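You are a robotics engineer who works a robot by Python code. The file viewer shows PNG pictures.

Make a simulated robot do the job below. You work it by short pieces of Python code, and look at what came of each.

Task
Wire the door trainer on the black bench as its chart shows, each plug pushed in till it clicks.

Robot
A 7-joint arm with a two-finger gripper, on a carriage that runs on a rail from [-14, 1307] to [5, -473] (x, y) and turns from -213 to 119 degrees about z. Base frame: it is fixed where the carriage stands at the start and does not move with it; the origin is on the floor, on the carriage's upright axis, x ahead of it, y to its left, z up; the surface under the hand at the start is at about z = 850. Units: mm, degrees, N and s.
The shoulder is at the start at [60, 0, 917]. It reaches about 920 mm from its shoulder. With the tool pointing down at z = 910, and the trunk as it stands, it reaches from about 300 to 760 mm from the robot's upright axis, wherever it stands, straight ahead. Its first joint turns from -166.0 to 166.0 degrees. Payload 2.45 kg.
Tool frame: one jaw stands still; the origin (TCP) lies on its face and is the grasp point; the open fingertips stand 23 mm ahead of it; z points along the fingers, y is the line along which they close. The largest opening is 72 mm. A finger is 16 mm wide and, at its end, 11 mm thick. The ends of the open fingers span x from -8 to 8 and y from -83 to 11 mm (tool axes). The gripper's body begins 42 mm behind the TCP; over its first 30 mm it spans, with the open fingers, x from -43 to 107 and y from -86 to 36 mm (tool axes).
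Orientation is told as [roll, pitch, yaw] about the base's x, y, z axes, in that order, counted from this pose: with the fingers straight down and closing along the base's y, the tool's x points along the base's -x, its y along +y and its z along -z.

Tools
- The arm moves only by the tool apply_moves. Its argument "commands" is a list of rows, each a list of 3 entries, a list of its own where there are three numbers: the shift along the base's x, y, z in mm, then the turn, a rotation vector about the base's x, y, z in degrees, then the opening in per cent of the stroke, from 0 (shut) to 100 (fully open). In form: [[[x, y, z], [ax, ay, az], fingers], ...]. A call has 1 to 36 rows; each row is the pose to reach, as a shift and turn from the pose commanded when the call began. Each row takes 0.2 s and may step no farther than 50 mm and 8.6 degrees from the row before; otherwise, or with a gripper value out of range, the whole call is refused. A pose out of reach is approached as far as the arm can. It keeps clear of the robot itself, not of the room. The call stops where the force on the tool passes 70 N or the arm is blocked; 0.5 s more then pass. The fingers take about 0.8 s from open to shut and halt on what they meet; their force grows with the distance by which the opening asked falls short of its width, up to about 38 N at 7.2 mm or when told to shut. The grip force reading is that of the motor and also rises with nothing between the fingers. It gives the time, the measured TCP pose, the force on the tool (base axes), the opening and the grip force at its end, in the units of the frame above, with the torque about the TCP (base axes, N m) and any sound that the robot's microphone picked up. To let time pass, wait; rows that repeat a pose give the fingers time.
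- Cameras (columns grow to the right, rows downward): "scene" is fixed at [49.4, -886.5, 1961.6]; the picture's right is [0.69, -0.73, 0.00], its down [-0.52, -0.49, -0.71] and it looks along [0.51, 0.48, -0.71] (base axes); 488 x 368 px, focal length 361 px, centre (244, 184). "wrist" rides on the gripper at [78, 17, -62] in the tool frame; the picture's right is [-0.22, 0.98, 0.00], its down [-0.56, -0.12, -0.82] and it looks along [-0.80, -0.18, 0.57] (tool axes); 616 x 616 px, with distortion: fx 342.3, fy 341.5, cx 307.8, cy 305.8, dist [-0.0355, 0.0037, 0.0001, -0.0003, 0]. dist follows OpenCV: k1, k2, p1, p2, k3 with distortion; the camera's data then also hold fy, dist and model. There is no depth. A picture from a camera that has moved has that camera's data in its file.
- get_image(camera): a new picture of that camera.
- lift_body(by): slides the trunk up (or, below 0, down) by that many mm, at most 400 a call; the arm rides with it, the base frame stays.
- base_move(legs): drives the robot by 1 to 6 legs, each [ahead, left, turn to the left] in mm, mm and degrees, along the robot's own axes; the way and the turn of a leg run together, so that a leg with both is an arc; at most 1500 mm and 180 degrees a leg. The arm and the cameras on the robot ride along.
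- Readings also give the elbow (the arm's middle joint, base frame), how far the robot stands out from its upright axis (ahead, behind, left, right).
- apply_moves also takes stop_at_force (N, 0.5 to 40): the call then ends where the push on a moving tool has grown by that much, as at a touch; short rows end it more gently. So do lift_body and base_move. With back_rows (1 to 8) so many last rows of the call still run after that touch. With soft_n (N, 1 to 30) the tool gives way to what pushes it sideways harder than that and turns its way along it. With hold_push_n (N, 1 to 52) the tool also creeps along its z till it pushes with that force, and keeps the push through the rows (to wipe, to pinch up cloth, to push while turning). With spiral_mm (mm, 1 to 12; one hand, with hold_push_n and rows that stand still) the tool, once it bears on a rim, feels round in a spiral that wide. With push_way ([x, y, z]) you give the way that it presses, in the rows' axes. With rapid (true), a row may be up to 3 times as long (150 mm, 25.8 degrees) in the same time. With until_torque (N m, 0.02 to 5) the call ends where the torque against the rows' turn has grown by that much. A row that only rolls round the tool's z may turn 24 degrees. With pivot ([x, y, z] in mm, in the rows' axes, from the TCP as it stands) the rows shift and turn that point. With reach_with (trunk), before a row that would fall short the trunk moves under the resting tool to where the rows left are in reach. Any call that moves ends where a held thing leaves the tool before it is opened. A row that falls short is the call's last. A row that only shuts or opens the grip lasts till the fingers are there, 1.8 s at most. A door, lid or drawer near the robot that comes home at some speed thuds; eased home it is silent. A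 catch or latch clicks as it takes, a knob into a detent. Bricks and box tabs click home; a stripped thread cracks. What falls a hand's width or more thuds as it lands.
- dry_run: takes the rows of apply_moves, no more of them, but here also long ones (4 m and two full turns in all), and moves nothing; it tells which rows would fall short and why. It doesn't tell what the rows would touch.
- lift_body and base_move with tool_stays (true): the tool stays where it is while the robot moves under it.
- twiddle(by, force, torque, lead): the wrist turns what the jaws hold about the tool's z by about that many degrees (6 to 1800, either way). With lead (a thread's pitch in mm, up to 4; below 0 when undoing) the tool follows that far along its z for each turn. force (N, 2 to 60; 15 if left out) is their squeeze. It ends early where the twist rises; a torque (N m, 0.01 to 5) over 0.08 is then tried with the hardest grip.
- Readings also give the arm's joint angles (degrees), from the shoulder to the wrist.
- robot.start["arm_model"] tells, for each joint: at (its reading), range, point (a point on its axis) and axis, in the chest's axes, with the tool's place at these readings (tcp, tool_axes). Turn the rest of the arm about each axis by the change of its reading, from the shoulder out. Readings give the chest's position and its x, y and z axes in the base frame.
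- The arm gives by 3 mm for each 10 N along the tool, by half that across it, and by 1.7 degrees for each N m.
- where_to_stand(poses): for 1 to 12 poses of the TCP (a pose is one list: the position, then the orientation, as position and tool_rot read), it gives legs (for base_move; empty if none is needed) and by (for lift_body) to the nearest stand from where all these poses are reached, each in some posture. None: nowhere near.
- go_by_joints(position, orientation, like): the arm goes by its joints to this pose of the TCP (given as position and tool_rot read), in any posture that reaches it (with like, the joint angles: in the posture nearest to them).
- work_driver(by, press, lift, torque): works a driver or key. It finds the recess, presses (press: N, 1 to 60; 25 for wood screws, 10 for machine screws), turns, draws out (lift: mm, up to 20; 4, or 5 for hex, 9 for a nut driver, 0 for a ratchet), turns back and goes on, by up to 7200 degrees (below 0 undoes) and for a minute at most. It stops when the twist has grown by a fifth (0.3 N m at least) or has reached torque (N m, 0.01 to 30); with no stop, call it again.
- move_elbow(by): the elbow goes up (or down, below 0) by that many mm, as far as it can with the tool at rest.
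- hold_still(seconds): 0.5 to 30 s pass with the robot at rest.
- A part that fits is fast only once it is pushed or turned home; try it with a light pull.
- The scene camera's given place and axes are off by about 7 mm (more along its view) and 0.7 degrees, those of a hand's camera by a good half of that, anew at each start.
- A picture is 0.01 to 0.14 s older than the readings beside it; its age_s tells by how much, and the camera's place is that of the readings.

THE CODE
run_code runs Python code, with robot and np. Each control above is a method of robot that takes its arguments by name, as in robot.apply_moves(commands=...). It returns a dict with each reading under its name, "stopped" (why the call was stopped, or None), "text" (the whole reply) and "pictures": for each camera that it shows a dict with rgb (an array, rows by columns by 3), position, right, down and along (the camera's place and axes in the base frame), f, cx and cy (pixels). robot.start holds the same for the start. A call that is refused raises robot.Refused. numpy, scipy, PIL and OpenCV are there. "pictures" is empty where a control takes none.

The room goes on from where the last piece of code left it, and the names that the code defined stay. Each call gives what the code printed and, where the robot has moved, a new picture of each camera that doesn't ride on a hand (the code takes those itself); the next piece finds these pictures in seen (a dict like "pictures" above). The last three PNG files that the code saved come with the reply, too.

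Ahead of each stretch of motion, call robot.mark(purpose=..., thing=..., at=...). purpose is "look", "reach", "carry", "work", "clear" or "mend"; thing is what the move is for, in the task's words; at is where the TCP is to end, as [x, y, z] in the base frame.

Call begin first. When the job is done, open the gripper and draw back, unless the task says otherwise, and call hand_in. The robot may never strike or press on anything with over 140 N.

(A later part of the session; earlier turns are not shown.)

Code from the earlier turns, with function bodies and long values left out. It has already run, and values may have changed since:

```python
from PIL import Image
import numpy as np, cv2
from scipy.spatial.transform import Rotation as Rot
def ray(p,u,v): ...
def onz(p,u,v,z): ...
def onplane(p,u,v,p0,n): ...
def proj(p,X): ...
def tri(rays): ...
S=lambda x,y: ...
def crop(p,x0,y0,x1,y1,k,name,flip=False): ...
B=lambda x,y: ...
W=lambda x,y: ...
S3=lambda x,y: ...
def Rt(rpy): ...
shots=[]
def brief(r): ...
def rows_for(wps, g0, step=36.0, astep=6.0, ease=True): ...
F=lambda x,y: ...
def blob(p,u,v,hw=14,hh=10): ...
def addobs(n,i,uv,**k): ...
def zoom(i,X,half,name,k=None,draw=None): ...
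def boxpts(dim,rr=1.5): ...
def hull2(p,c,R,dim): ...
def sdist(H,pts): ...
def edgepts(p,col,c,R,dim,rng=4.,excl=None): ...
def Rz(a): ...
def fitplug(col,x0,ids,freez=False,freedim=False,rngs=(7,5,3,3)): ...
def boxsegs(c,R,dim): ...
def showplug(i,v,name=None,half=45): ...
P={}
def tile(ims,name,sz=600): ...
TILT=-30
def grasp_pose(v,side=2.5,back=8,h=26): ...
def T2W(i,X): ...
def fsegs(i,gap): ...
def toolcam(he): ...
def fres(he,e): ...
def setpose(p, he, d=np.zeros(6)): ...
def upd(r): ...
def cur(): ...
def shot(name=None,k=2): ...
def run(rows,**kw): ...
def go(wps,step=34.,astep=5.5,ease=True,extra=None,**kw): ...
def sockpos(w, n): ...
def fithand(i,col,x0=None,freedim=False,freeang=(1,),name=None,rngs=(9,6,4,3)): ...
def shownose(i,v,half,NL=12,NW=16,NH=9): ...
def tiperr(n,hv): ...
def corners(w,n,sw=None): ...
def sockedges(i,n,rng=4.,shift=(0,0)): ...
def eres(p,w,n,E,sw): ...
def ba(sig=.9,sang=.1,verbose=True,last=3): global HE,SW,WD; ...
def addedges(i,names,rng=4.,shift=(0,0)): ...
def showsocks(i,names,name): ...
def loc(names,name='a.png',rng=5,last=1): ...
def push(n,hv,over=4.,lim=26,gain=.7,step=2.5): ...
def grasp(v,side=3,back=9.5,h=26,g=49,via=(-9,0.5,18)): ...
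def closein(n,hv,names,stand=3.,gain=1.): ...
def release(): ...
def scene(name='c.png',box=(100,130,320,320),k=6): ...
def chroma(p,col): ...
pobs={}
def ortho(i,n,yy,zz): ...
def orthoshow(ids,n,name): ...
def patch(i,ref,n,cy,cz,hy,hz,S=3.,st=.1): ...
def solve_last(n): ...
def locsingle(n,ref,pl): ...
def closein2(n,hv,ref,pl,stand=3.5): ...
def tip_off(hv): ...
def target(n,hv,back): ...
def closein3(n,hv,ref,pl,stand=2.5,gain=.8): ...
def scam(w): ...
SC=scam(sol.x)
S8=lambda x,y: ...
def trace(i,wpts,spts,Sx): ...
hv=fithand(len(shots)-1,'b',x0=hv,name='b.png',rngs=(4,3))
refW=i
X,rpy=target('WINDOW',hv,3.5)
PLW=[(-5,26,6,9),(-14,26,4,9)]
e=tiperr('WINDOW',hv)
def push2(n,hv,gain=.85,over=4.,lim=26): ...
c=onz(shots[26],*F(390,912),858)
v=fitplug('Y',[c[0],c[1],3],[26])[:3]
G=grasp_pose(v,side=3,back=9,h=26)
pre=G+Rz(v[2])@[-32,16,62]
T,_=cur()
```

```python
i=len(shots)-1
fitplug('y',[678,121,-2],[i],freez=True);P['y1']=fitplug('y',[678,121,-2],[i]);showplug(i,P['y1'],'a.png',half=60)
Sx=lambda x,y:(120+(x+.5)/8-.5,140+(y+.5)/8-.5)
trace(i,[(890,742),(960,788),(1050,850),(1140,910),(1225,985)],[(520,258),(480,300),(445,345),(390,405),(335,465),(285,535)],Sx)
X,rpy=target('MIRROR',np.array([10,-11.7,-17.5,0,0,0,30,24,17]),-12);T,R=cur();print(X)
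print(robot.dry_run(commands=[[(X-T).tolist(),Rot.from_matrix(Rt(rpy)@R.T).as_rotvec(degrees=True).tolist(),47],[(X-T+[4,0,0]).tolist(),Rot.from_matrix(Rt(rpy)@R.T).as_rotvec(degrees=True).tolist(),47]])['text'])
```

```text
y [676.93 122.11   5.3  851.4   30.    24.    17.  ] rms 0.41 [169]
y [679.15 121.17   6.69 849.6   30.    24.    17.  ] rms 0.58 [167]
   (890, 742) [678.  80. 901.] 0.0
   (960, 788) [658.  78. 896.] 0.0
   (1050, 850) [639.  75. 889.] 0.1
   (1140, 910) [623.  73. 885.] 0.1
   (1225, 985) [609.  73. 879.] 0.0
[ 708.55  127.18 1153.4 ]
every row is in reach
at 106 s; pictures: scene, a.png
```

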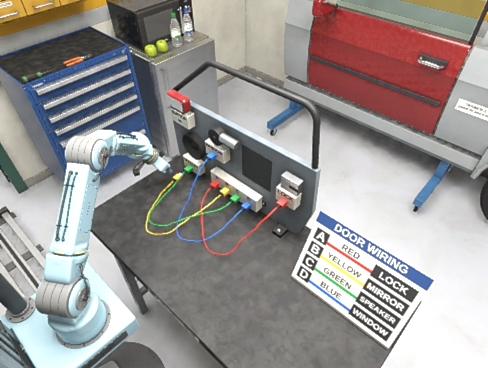

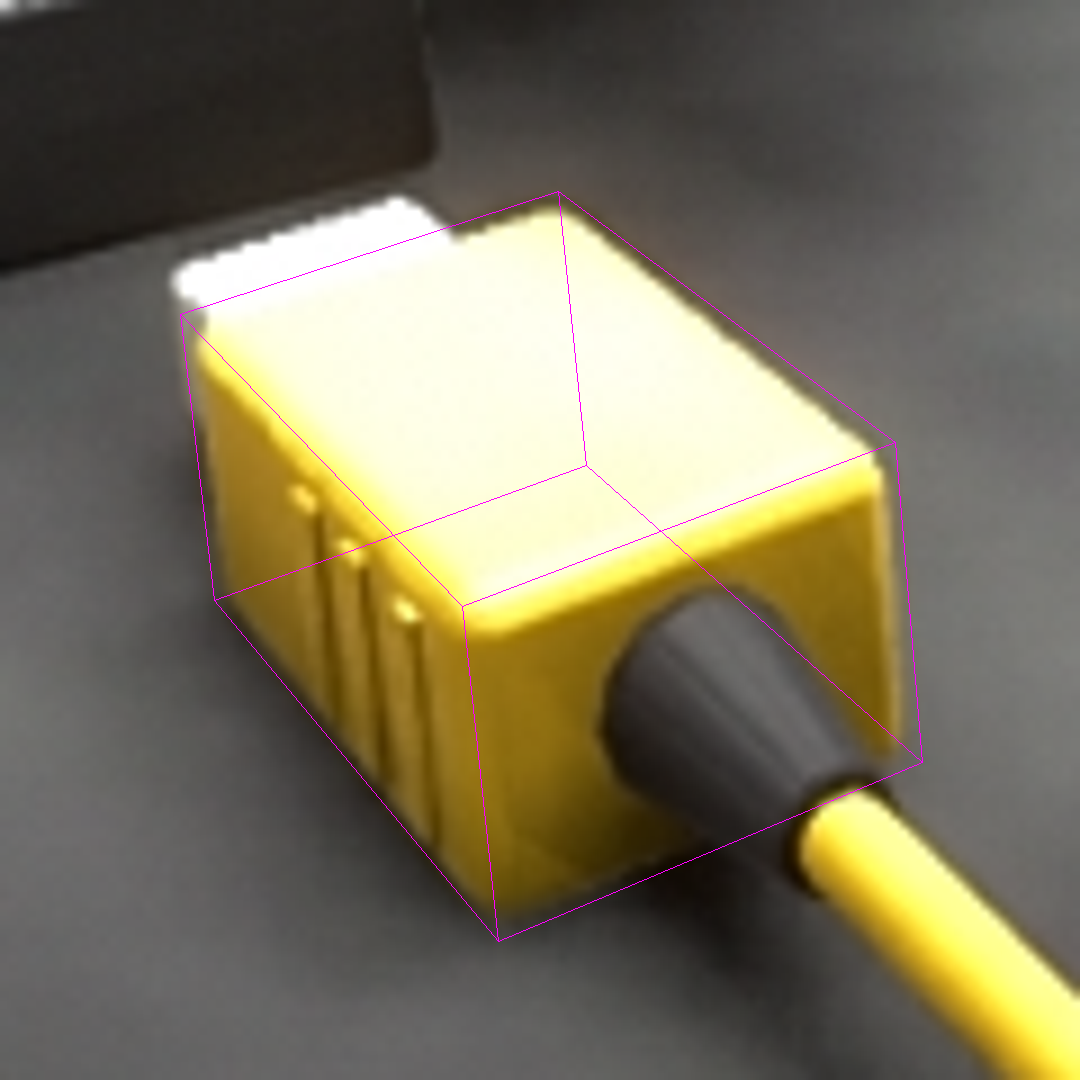

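```python
v=np.array([678.3,121.5,5.6]);G=grasp_pose(v,side=3.2,back=9.5,h=26.2);Rv=Rz(v[2])
r=go([(G+Rv@[-9,2,20],[0,TILT,v[2]],47),(G,[0,TILT,v[2]],47)],step=15)
shot('w0.png');assert np.linalg.norm(r['contact_force'])<5
r=run([[[0,0,0],[0,0,0],0]])
p=shot();hv=fithand(len(shots)-1,'Y',x0=[10,-11.7,-17.3,0,0,0,30,24,17],rngs=(6,5,4,3),name='a.png')
assert 21<r['finger_gap']<24.5 and abs(hv[4])<4
X,rpy=target('MIRROR',hv,32);print(X)
robot.mark(purpose='carry',thing='yellow plug to socket MIRROR',at=(X+[32,0,0]).round(0).tolist())
T,_=cur()
go([(T+[-6,3,32],[0,TILT,5],0),([655,141,1010],[0,TILT,3],0),(X+[0,14,-12],rpy,0)],step=28)
p=shot('w.png');print(tiperr('MIRROR',hv))
s=scene(box=(110,70,300,280))
```

```text
7 rows
{'time_s': 108.2, 'stopped': None, 'position': [666.9, 138.9, 874.2], 'tool_rot': [0.1, -29.9, 5.6], 'contact_force': [0.1, -0.7, 0.1], 'ft_torque': [0.01, 0.01, 0.0], 'finger_gap': 33.5, 'gripper_force': 0.1, 'joint angles': [-27.6, 51.5, 3.4, 84.8, -48.9, 24.3, 54.4]}
  >> ["joints allow a turn about the tool's z of: [210.0, -240.0]"]
shot 50 tcp [666.9 138.9 874.2] bycam [668.44 138.66 875.37] cmd [667.52 137.26 876.07]
1 rows
{'time_s': 108.9, 'stopped': None, 'position': [667.1, 138.6, 874.3], 'tool_rot': [0.0, -29.9, 5.6], 'contact_force': [-0.6, -0.8, -0.7], 'ft_torque': [0.02, 0.02, -0.03], 'finger_gap': 23.0, 'gripper_force': 37.4, 'joint angles': [-27.5, 51.5, 3.5, 84.8, -48.9, 24.3, 54.3]}
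  >> ['mean force: [-0.12, -0.04, 0.13]', "joints allow a turn about the tool's z of: [210.0, -240.0]"]
shot 51 tcp [667.1 138.6 874.3] bycam [668.64 138.41 875.47] cmd [667.52 137.26 876.07]
inhand [  9.87 -11.68 -17.33   0.     0.     0.    30.    24.    17.  ] rms 0.21 145
[ 664.67  126.69 1153.23]
13 rows
{'time_s': 112.0, 'stopped': None, 'position': [664.5, 139.5, 1142.0], 'tool_rot': [-0.1, -30.0, 0.7], 'contact_force': [-1.3, 0.7, -0.6], 'ft_torque': [-0.01, 0.03, 0.01], 'finger_gap': 23.0, 'gripper_force': 37.8, 'joint angles': [-25.2, 36.2, 10.2, 64.8, -43.6, 65.1, 23.8]}
  >> ["joints allow a turn about the tool's z of: [220.0, -200.0]"]
shot 52 tcp [ 664.5  139.5 1142. ] bycam [ 664.47  140.67 1143.74] cmd [ 664.32  139.45 1142.41]
[-32.01  13.43 -10.31]
at 112 s; pictures: scene, a.png, w.png, c.png
```

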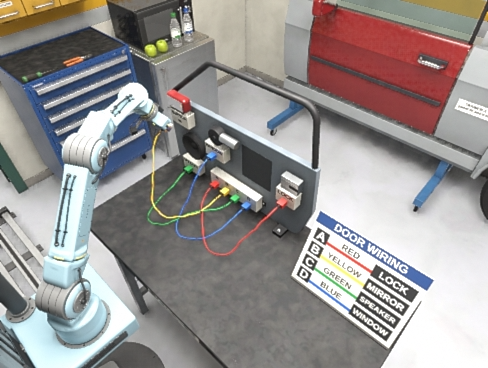

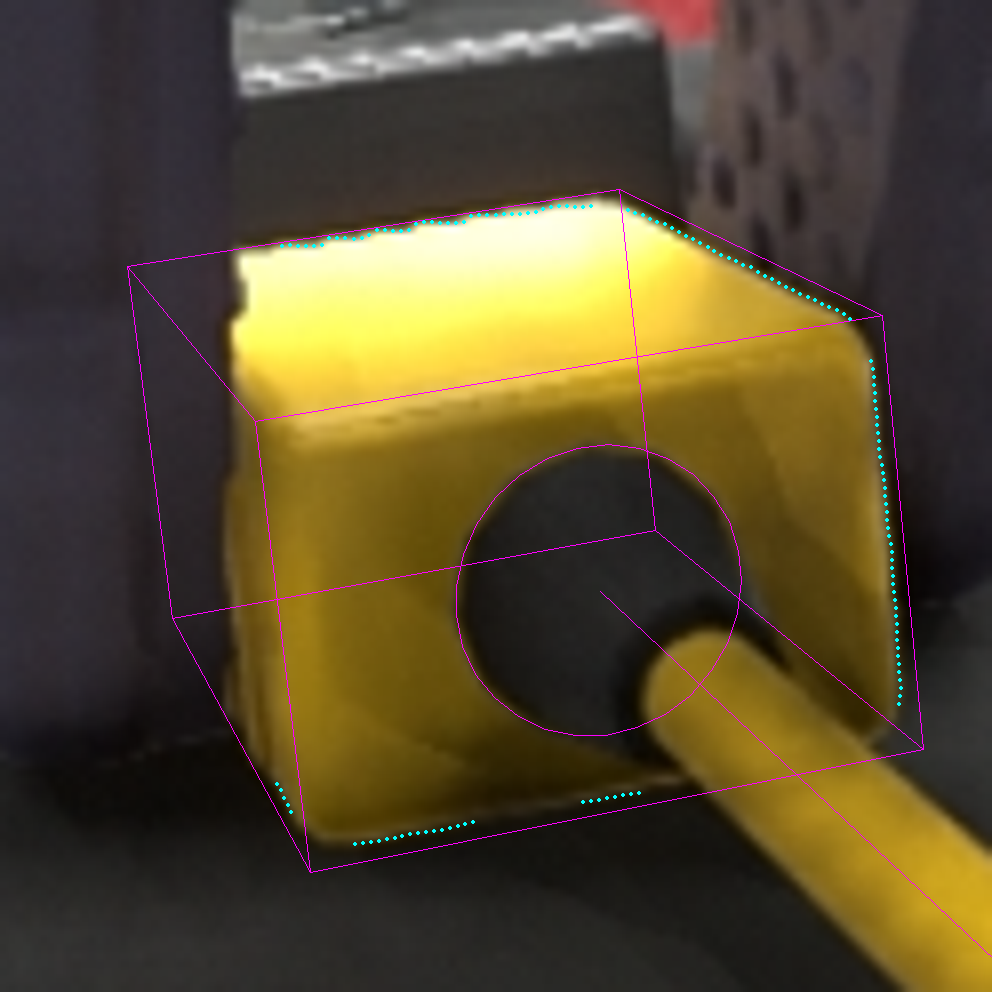

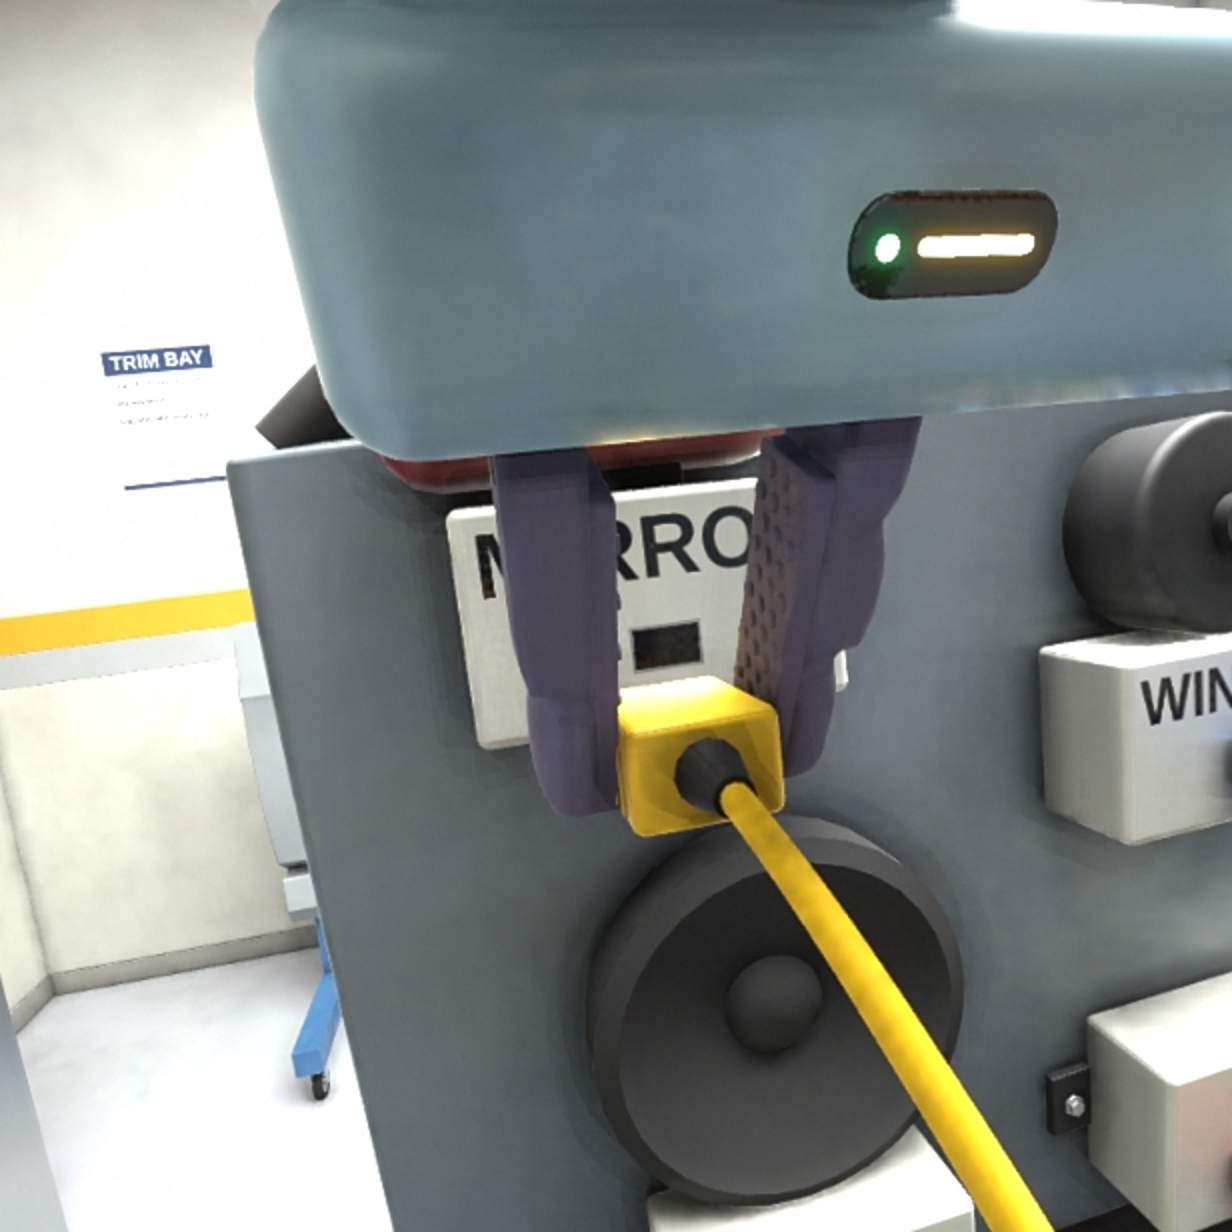

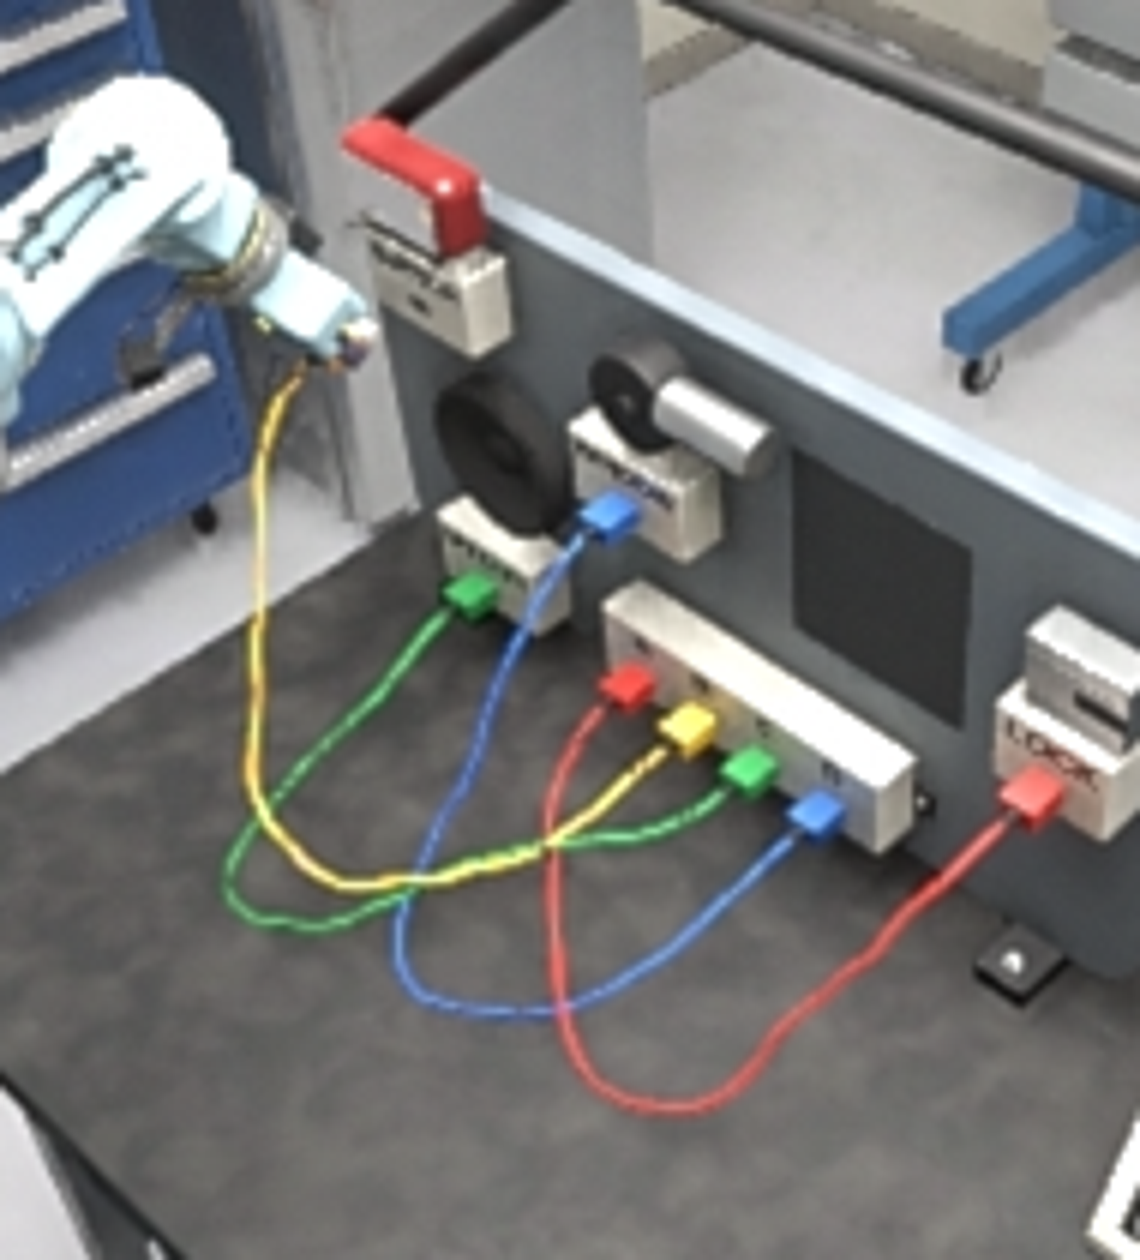

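```python
i=len(shots)-1;refM=i
addobs('MIRROR',i,F(667,646),hw=22,hh=16);ba(verbose=False);loc(['MIRROR'],rng=3)
hv=fithand(i,'Z',x0=hv,rngs=(4,3),name='b.png')
print(sockpos(WD,'MIRROR'),tiperr('MIRROR',hv))
Sx=lambda x,y:(110+(x+.5)/6-.5,70+(y+.5)/6-.5)
print('mirror BL',tri([ray(shots[26],*F(215,279)),ray(SC,*Sx(355,214))]))
print('mirror TL',tri([ray(shots[26],*F(206,200)),ray(SC,*Sx(347,148))]))
```

```text
MIRROR 52 [282.21 292.36] 671.7
door [ 735.57  -78.24  919.51    0.65   57.99   -0.36    3.    150.01    0.1   162.88  -15.1    -0.73 -336.74  139.84   -0.94  193.35  214.87] 
 sd [0.9  0.48 0.48 0.14 0.12 0.46 0.32 0.3  0.68 0.47 0.35 0.98 0.97 0.56 1.03 0.8  0.79] 
HE [-0.76 -1.09 -2.46 -0.71  0.28  0.21] SW [17.25 10.09] cost 38.1
52 [ 0.18 -0.15  0.36 -0.01 -0.01 -0.  ] T [ 664.66  139.94 1143.23] cmd [ 664.32  139.45 1142.41] {'MIRROR': (88, 0.16)}
inhand [ 10.09 -11.71 -17.32   0.     0.     0.    30.    24.    17.  ] rms 0.18 158
[ 732.45  115.09 1134.37] [-30.38  13.92  -8.41]
mirror BL (array([ 725.97,  165.16, 1187.45]), [np.float64(3.0304529321862943), np.float64(3.030452932186439)])
mirror TL (array([ 731.62,  167.1 , 1231.5 ]), [np.float64(1.1085588374596564), np.float64(1.108558837459526)])
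at 112 s; pictures: a.png, b.png
```

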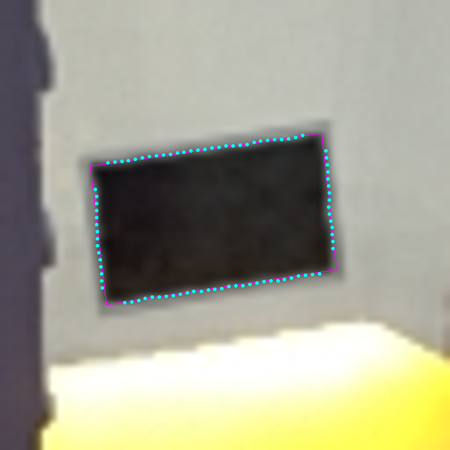

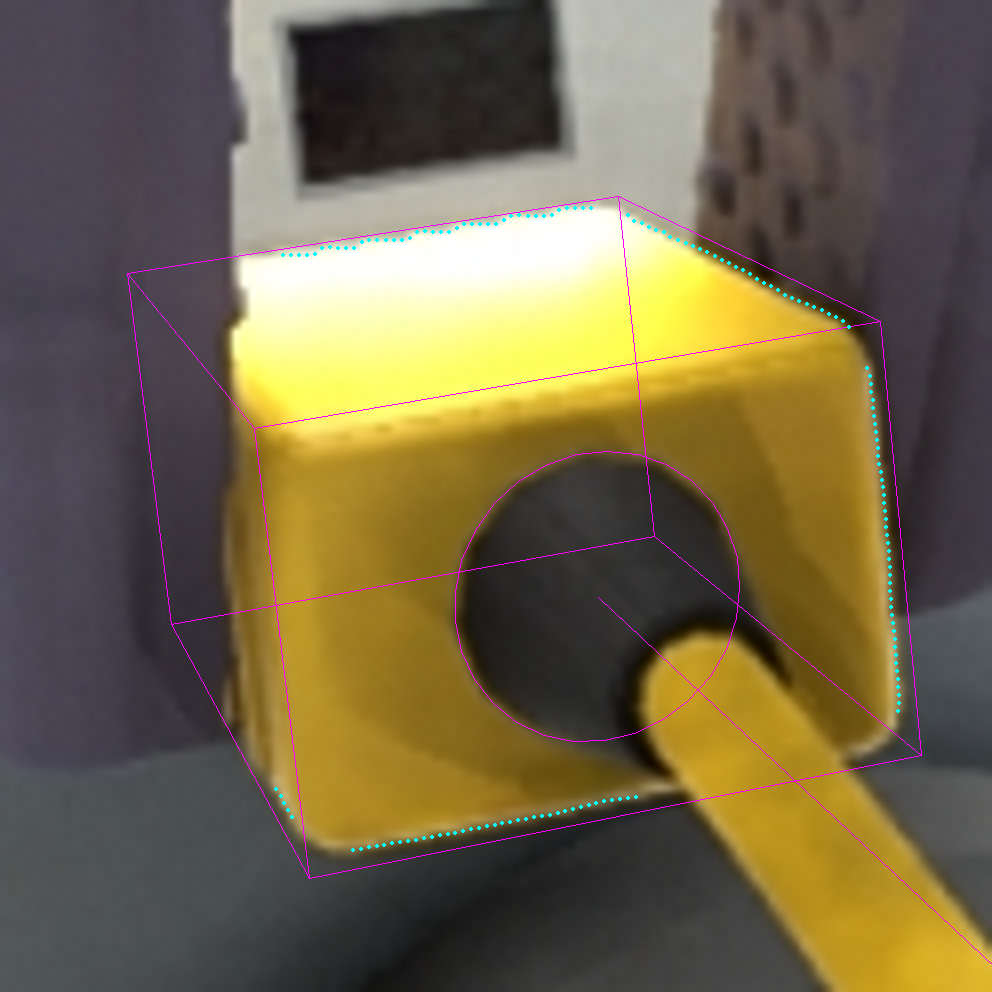

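```python
X,rpy=target('MIRROR',hv,3.5);print(X,rpy)
robot.mark(purpose='work',thing='yellow plug into socket MIRROR',at=(X+[16,0,0]).round(0).tolist())
go([(X+[-9,1,-1],rpy,0),(X,rpy,0)],step=11)
p=shot();orthoshow([refM,len(shots)-1],'MIRROR','b.png')
PLM=[(-5,26,6,9),(-14,26,4,9)]
locsingle('MIRROR',refM,PLM);e=tiperr('MIRROR',hv);print(e)
if np.abs(e[1:]).max()<1.8 and e[0]<-1.5 and len(pobs[len(shots)-1,'MIRROR'])>=2:
    r=push2('MIRROR',hv,over=5);shot('w.png');locsingle('MIRROR',refM,PLM[:1]);print(tiperr('MIRROR',hv))
```

```text
[ 691.73  126.33 1151.69] [0, np.float64(-30.00065896715639), np.float64(0.6478693376155384)]
5 rows
{'time_s': 113.6, 'stopped': None, 'position': [693.2, 124.4, 1150.3], 'tool_rot': [-0.1, -30.0, 0.7], 'contact_force': [0.7, -0.4, -0.5], 'ft_torque': [-0.02, 0.02, 0.0], 'finger_gap': 23.0, 'gripper_force': 38.0, 'joint angles': [-23.2, 39.3, 10.3, 57.7, -43.1, 68.6, 18.2]}
  >> ["joints allow a turn about the tool's z of: [210.0, -200.0]"]
shot 53 tcp [ 693.2  124.4 1150.3] bycam [ 693.04  124.89 1152.13] cmd [ 691.39  125.85 1150.87]
MIRROR (-5, 26) shift -0.4 0.7 ncc 0.971
MIRROR (-14, 26) shift -0.4 0.6 ncc 0.996
d [ 0.05  0.38 -0.64 -0.    0.01  0.  ] cost 0.44 T [ 693.17  125.02 1150.58]
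[-2.07 -1.33 -1.11]
9 rows
{'time_s': 115.7, 'stopped': None, 'position': [705.9, 126.2, 1152.9], 'tool_rot': [-0.2, -29.4, 0.3], 'contact_force': [-12.0, -2.5, -2.3], 'ft_torque': [-0.01, 0.23, -0.18], 'finger_gap': 23.0, 'gripper_force': 37.3, 'joint angles': [-23.4, 42.3, 9.9, 51.7, -43.4, 72.6, 15.2]}
  >> ["joints allow a turn about the tool's z of: [200.0, -190.0]"]
shot 54 tcp [ 705.9  126.2 1152.9] bycam [ 706.47  125.24 1151.18] cmd [ 710.44  127.2  1151.81]
MIRROR (-5, 26) shift -0.6 0.3 ncc 0.99
d [ 0.12  0.55 -0.3   0.    0.    0.  ] cost 0.26 T [ 706.3   126.27 1151.74]
[10.81 -0.49 -0.33]
at 116 s; pictures: scene, b.png, w.png
```

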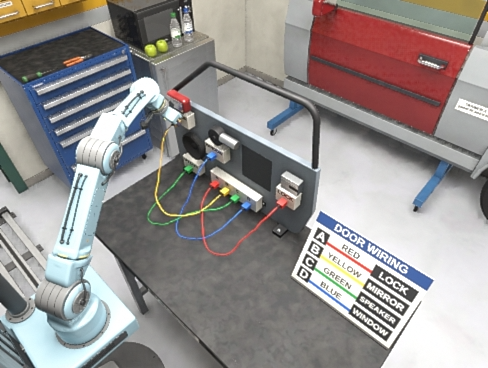

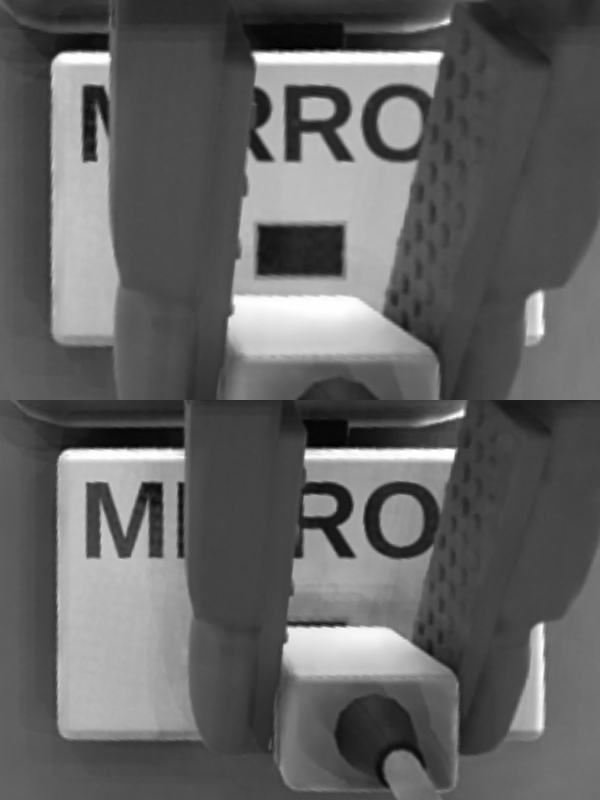

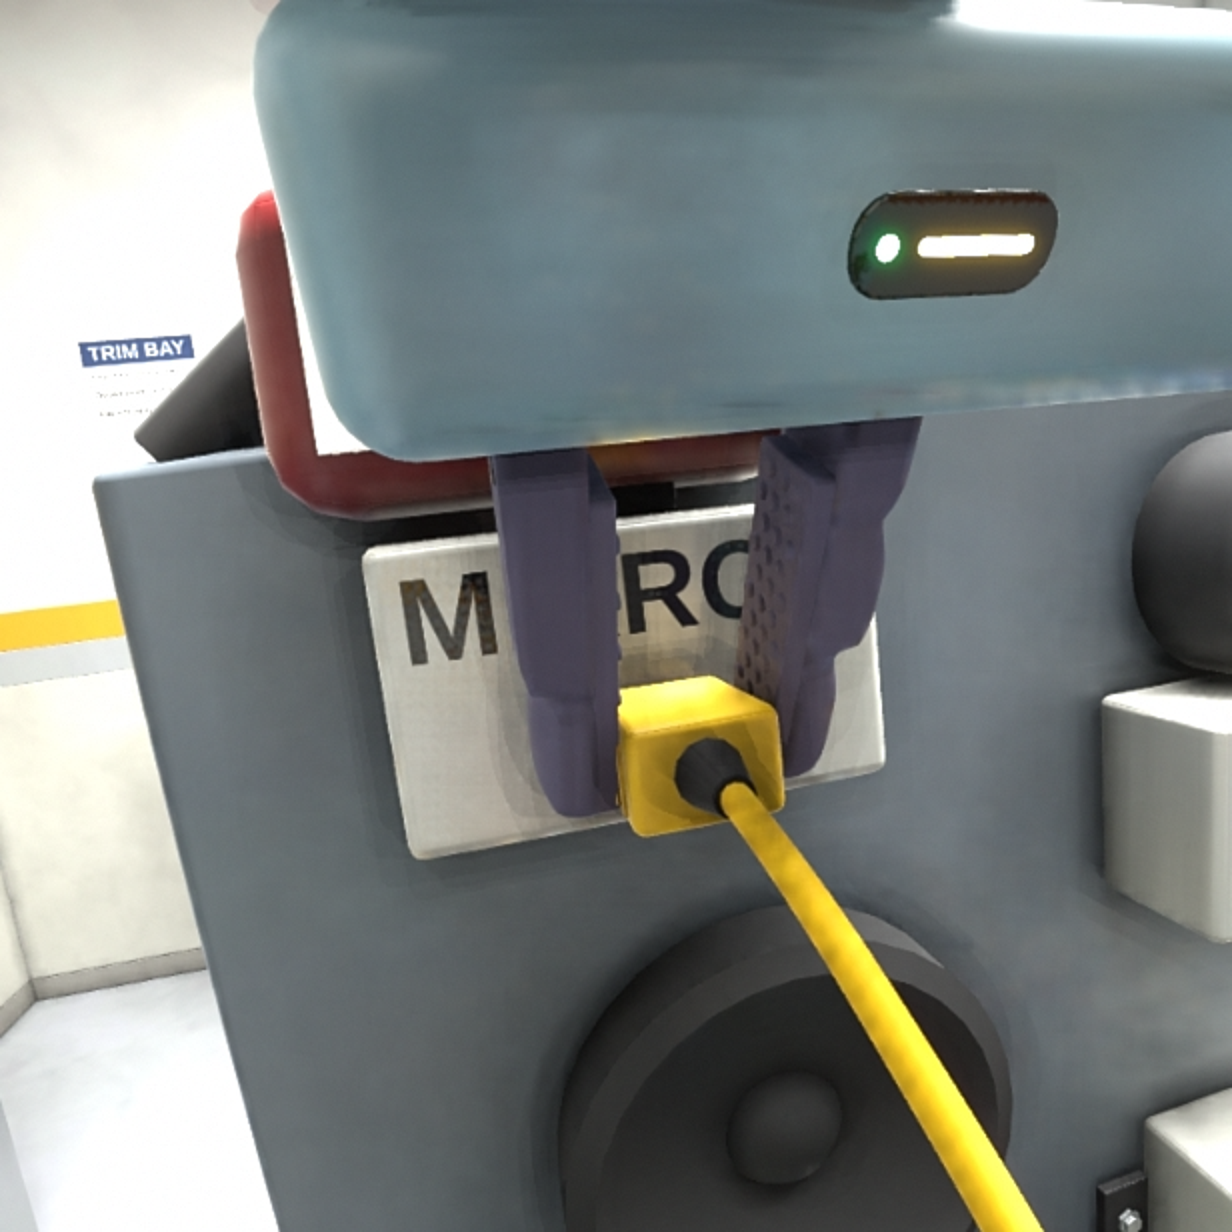

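```python
r=run([[[x,-.25*min(x,2),-.1*min(x,2)],[0,0,0],0] for x in(1.2,2.4,3.5)],stop_at_force=14)
shot('w.png');locsingle('MIRROR',refM,PLM[:1]);print(tiperr('MIRROR',hv))
```

```text
3 rows
{'time_s': 116.5, 'stopped': None, 'position': [709.3, 127.5, 1151.9], 'tool_rot': [0.1, -29.5, 0.4], 'contact_force': [-15.4, -3.4, -1.7], 'ft_torque': [-0.01, 0.23, -0.2], 'finger_gap': 23.0, 'gripper_force': 38.4, 'joint angles': [-23.3, 43.2, 9.9, 50.0, -43.5, 73.4, 14.3]}
  >> ["joints allow a turn about the tool's z of: [200.0, -190.0]", 'heard: snap']
shot 55 tcp [ 709.3  127.5 1151.9] bycam [ 710.11  127.32 1152.75] cmd [ 713.94  126.7  1151.61]
MIRROR (-5, 26) shift 1.0 0.6 ncc 0.986
d [-0.28 -0.9  -0.56  0.    0.   -0.01] cost 0.76 T [ 709.43  126.52 1151.76]
[13.97 -0.19 -0.3 ]
at 117 s; pictures: scene, w.png
```

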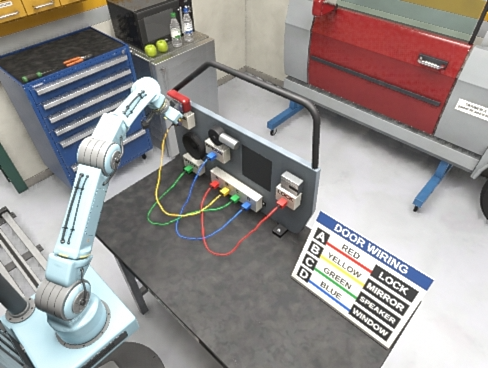

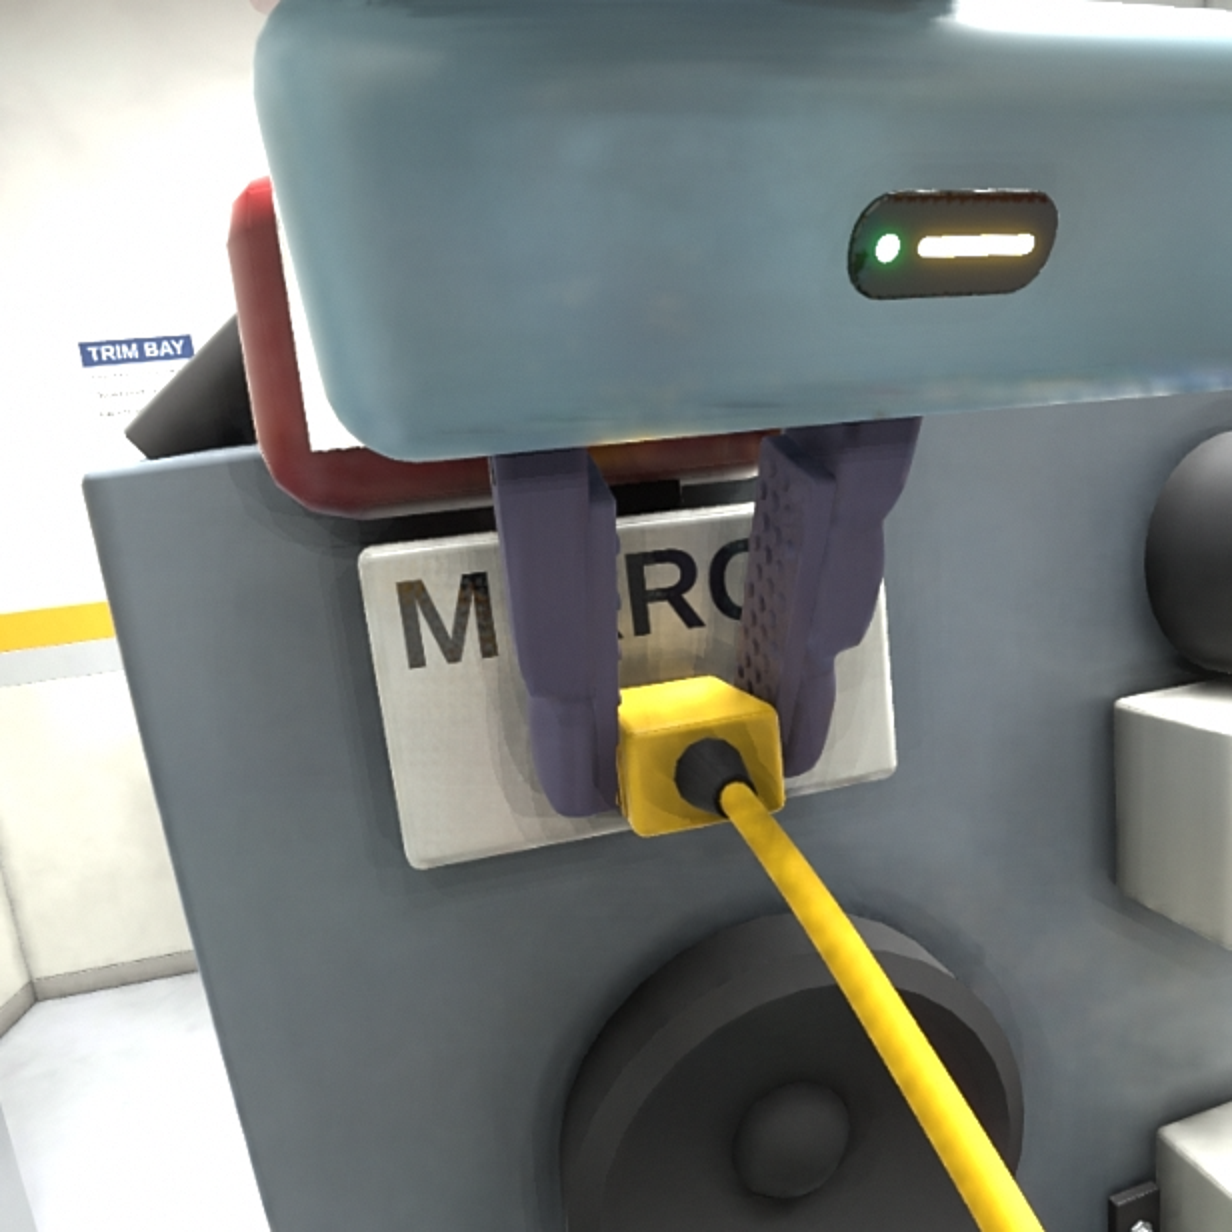

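```python
robot.mark(purpose='clear',thing='yellow plug in socket MIRROR',at=[480,110,1200])
run([[[-3,0,0],[0,0,0],47],[[-4.5,1.5,0],[0,0,0],47]])
T,_=cur()
go([(T+[-20,1,24],[0,TILT,.5],47),(T+[-70,0,46],[0,TILT,0],70),([480,110,1200],[0,TILT,0],100)],step=30)
p=shot('w.png');s=scene(name='c.png',box=(130,70,330,280),k=6);Image.fromarray(s['rgb']).resize((1464,1104),Image.LANCZOS).save('s.png')
```

```text
2 rows
{'time_s': 117.3, 'stopped': None, 'position': [712.3, 126.5, 1150.8], 'tool_rot': [-0.1, -30.1, 0.8], 'contact_force': [0.5, -0.3, -0.2], 'ft_torque': [0.05, 0.01, -0.03], 'finger_gap': 33.8, 'gripper_force': 0.5, 'joint angles': [-23.3, 42.9, 9.9, 50.7, -43.5, 72.0, 14.8]}
  >> ["joints allow a turn about the tool's z of: [200.0, -190.0]"]
11 rows
{'time_s': 120.0, 'stopped': None, 'position': [476.7, 109.5, 1201.6], 'tool_rot': [0.2, -30.3, 0.2], 'contact_force': [-0.2, 0.1, 0.7], 'ft_torque': [0.0, 0.02, 0.0], 'finger_gap': 69.4, 'gripper_force': 0.0, 'joint angles': [-28.3, 9.1, 13.8, 97.4, -43.9, 62.1, 37.0]}
  >> ["joints allow a turn about the tool's z of: [140.0, -210.0]"]
shot 56 tcp [ 476.7  109.5 1201.6] bycam [ 475.88  110.72 1200.71] cmd [ 477.14  111.7  1200.81]
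at 120 s; pictures: scene, w.png, c.png, s.png
```

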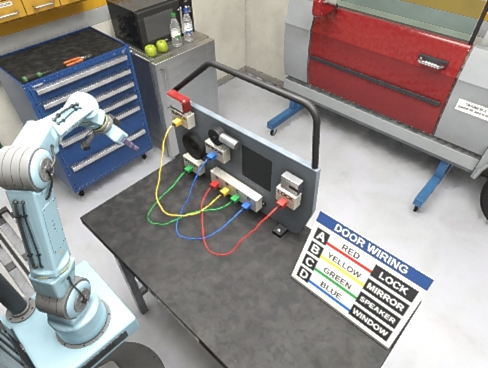

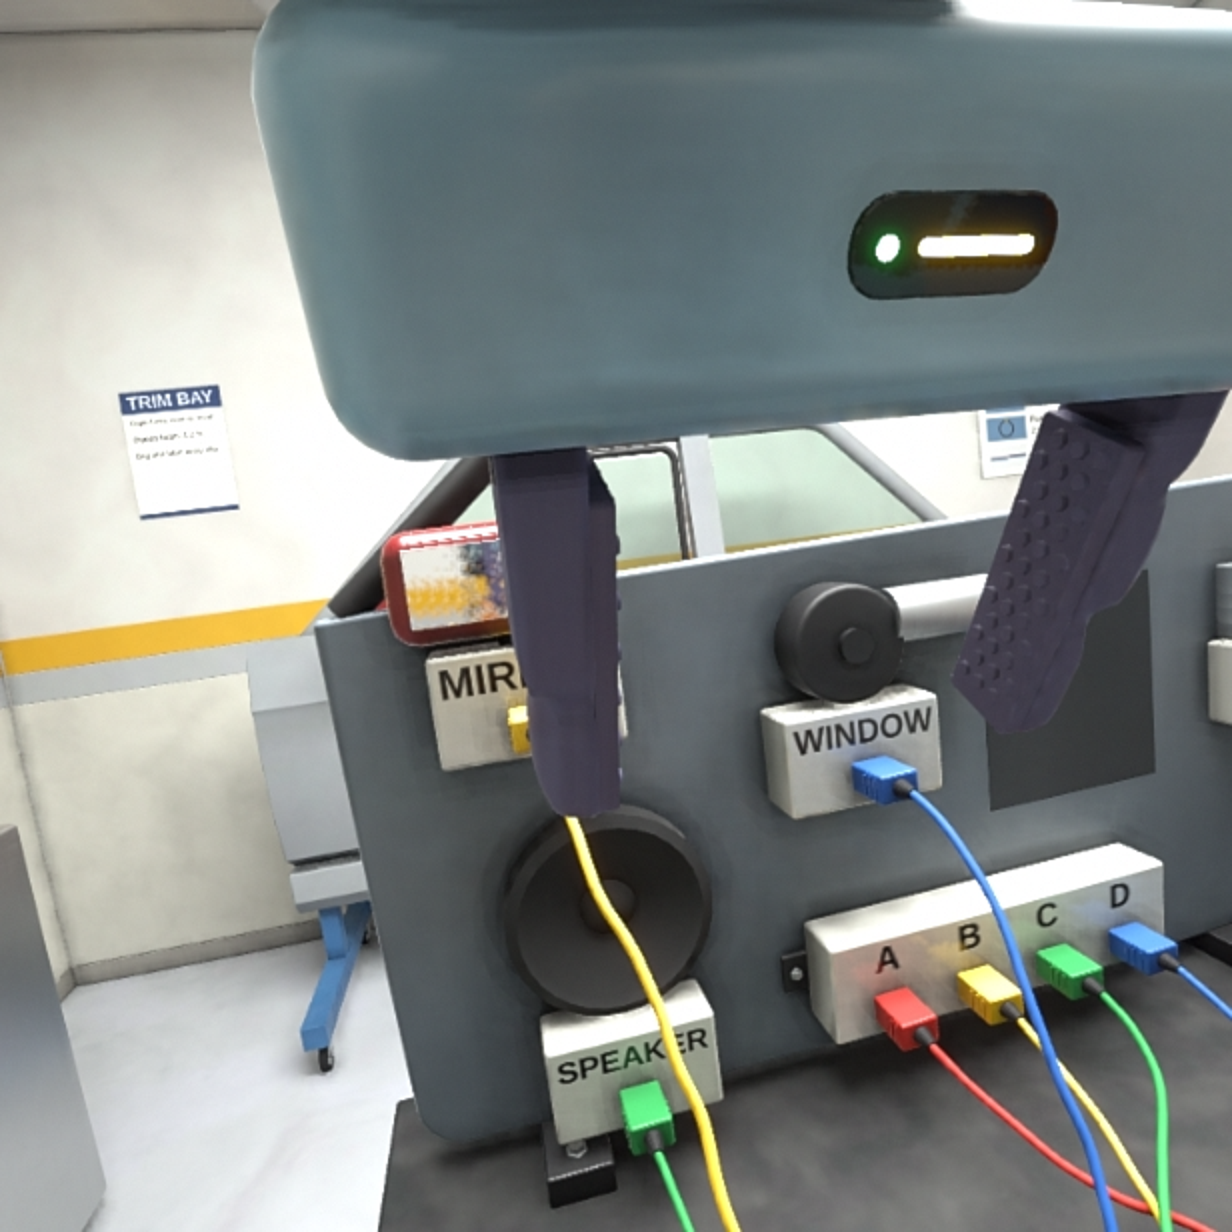

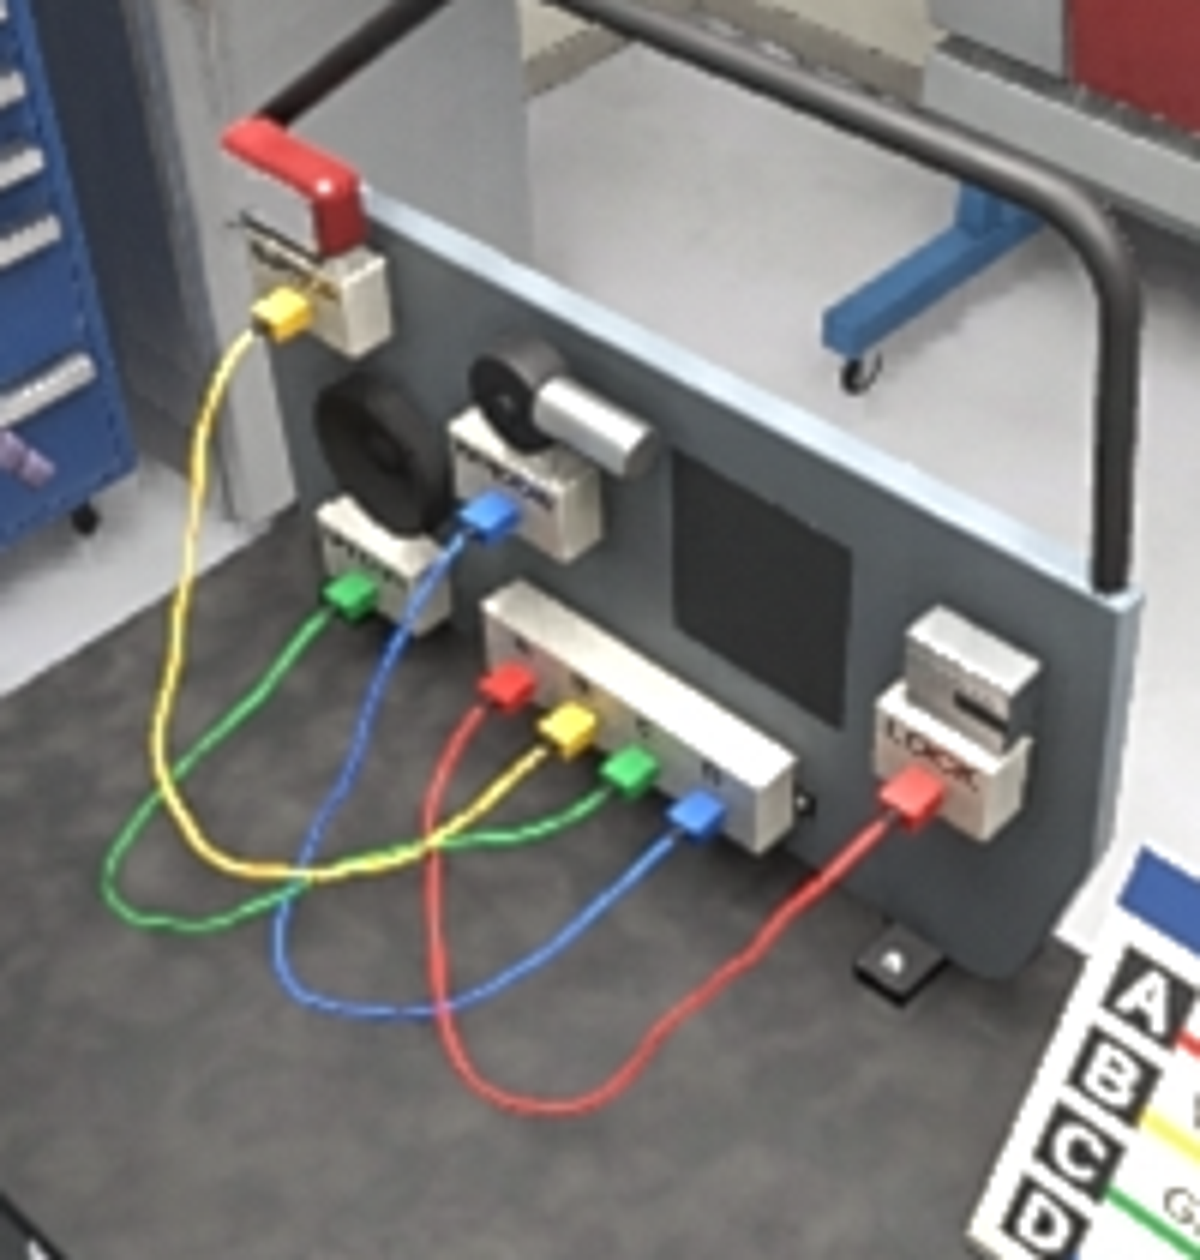

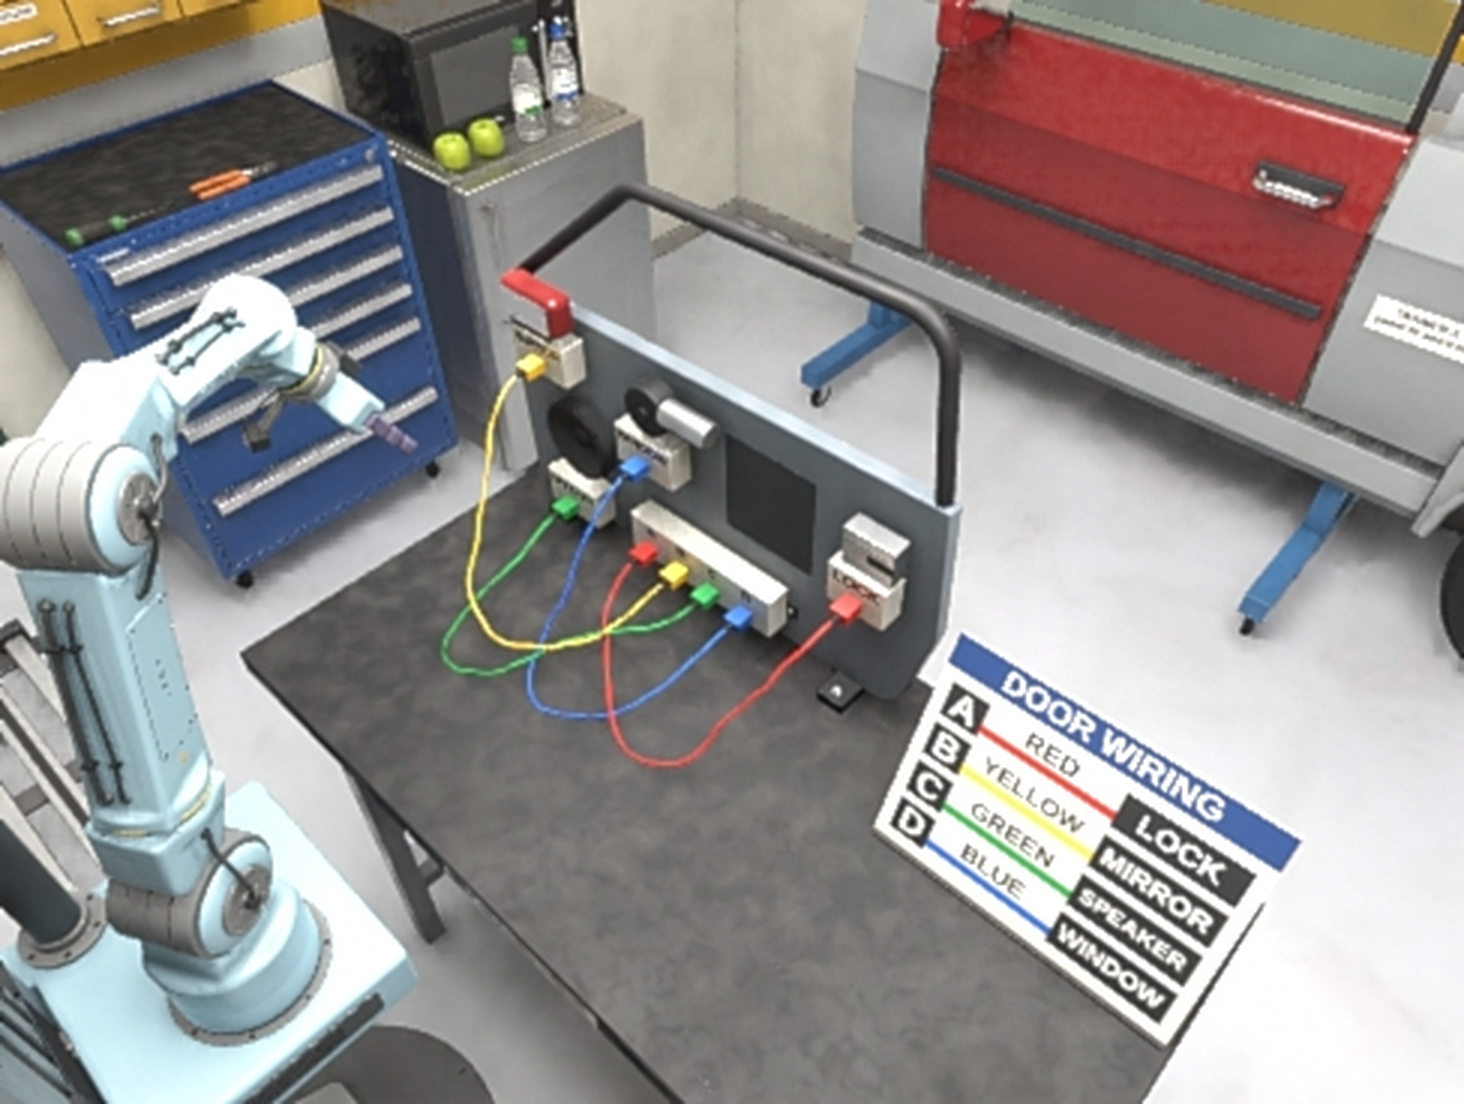

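Request:
hand_in()

```text
Handed in.
```

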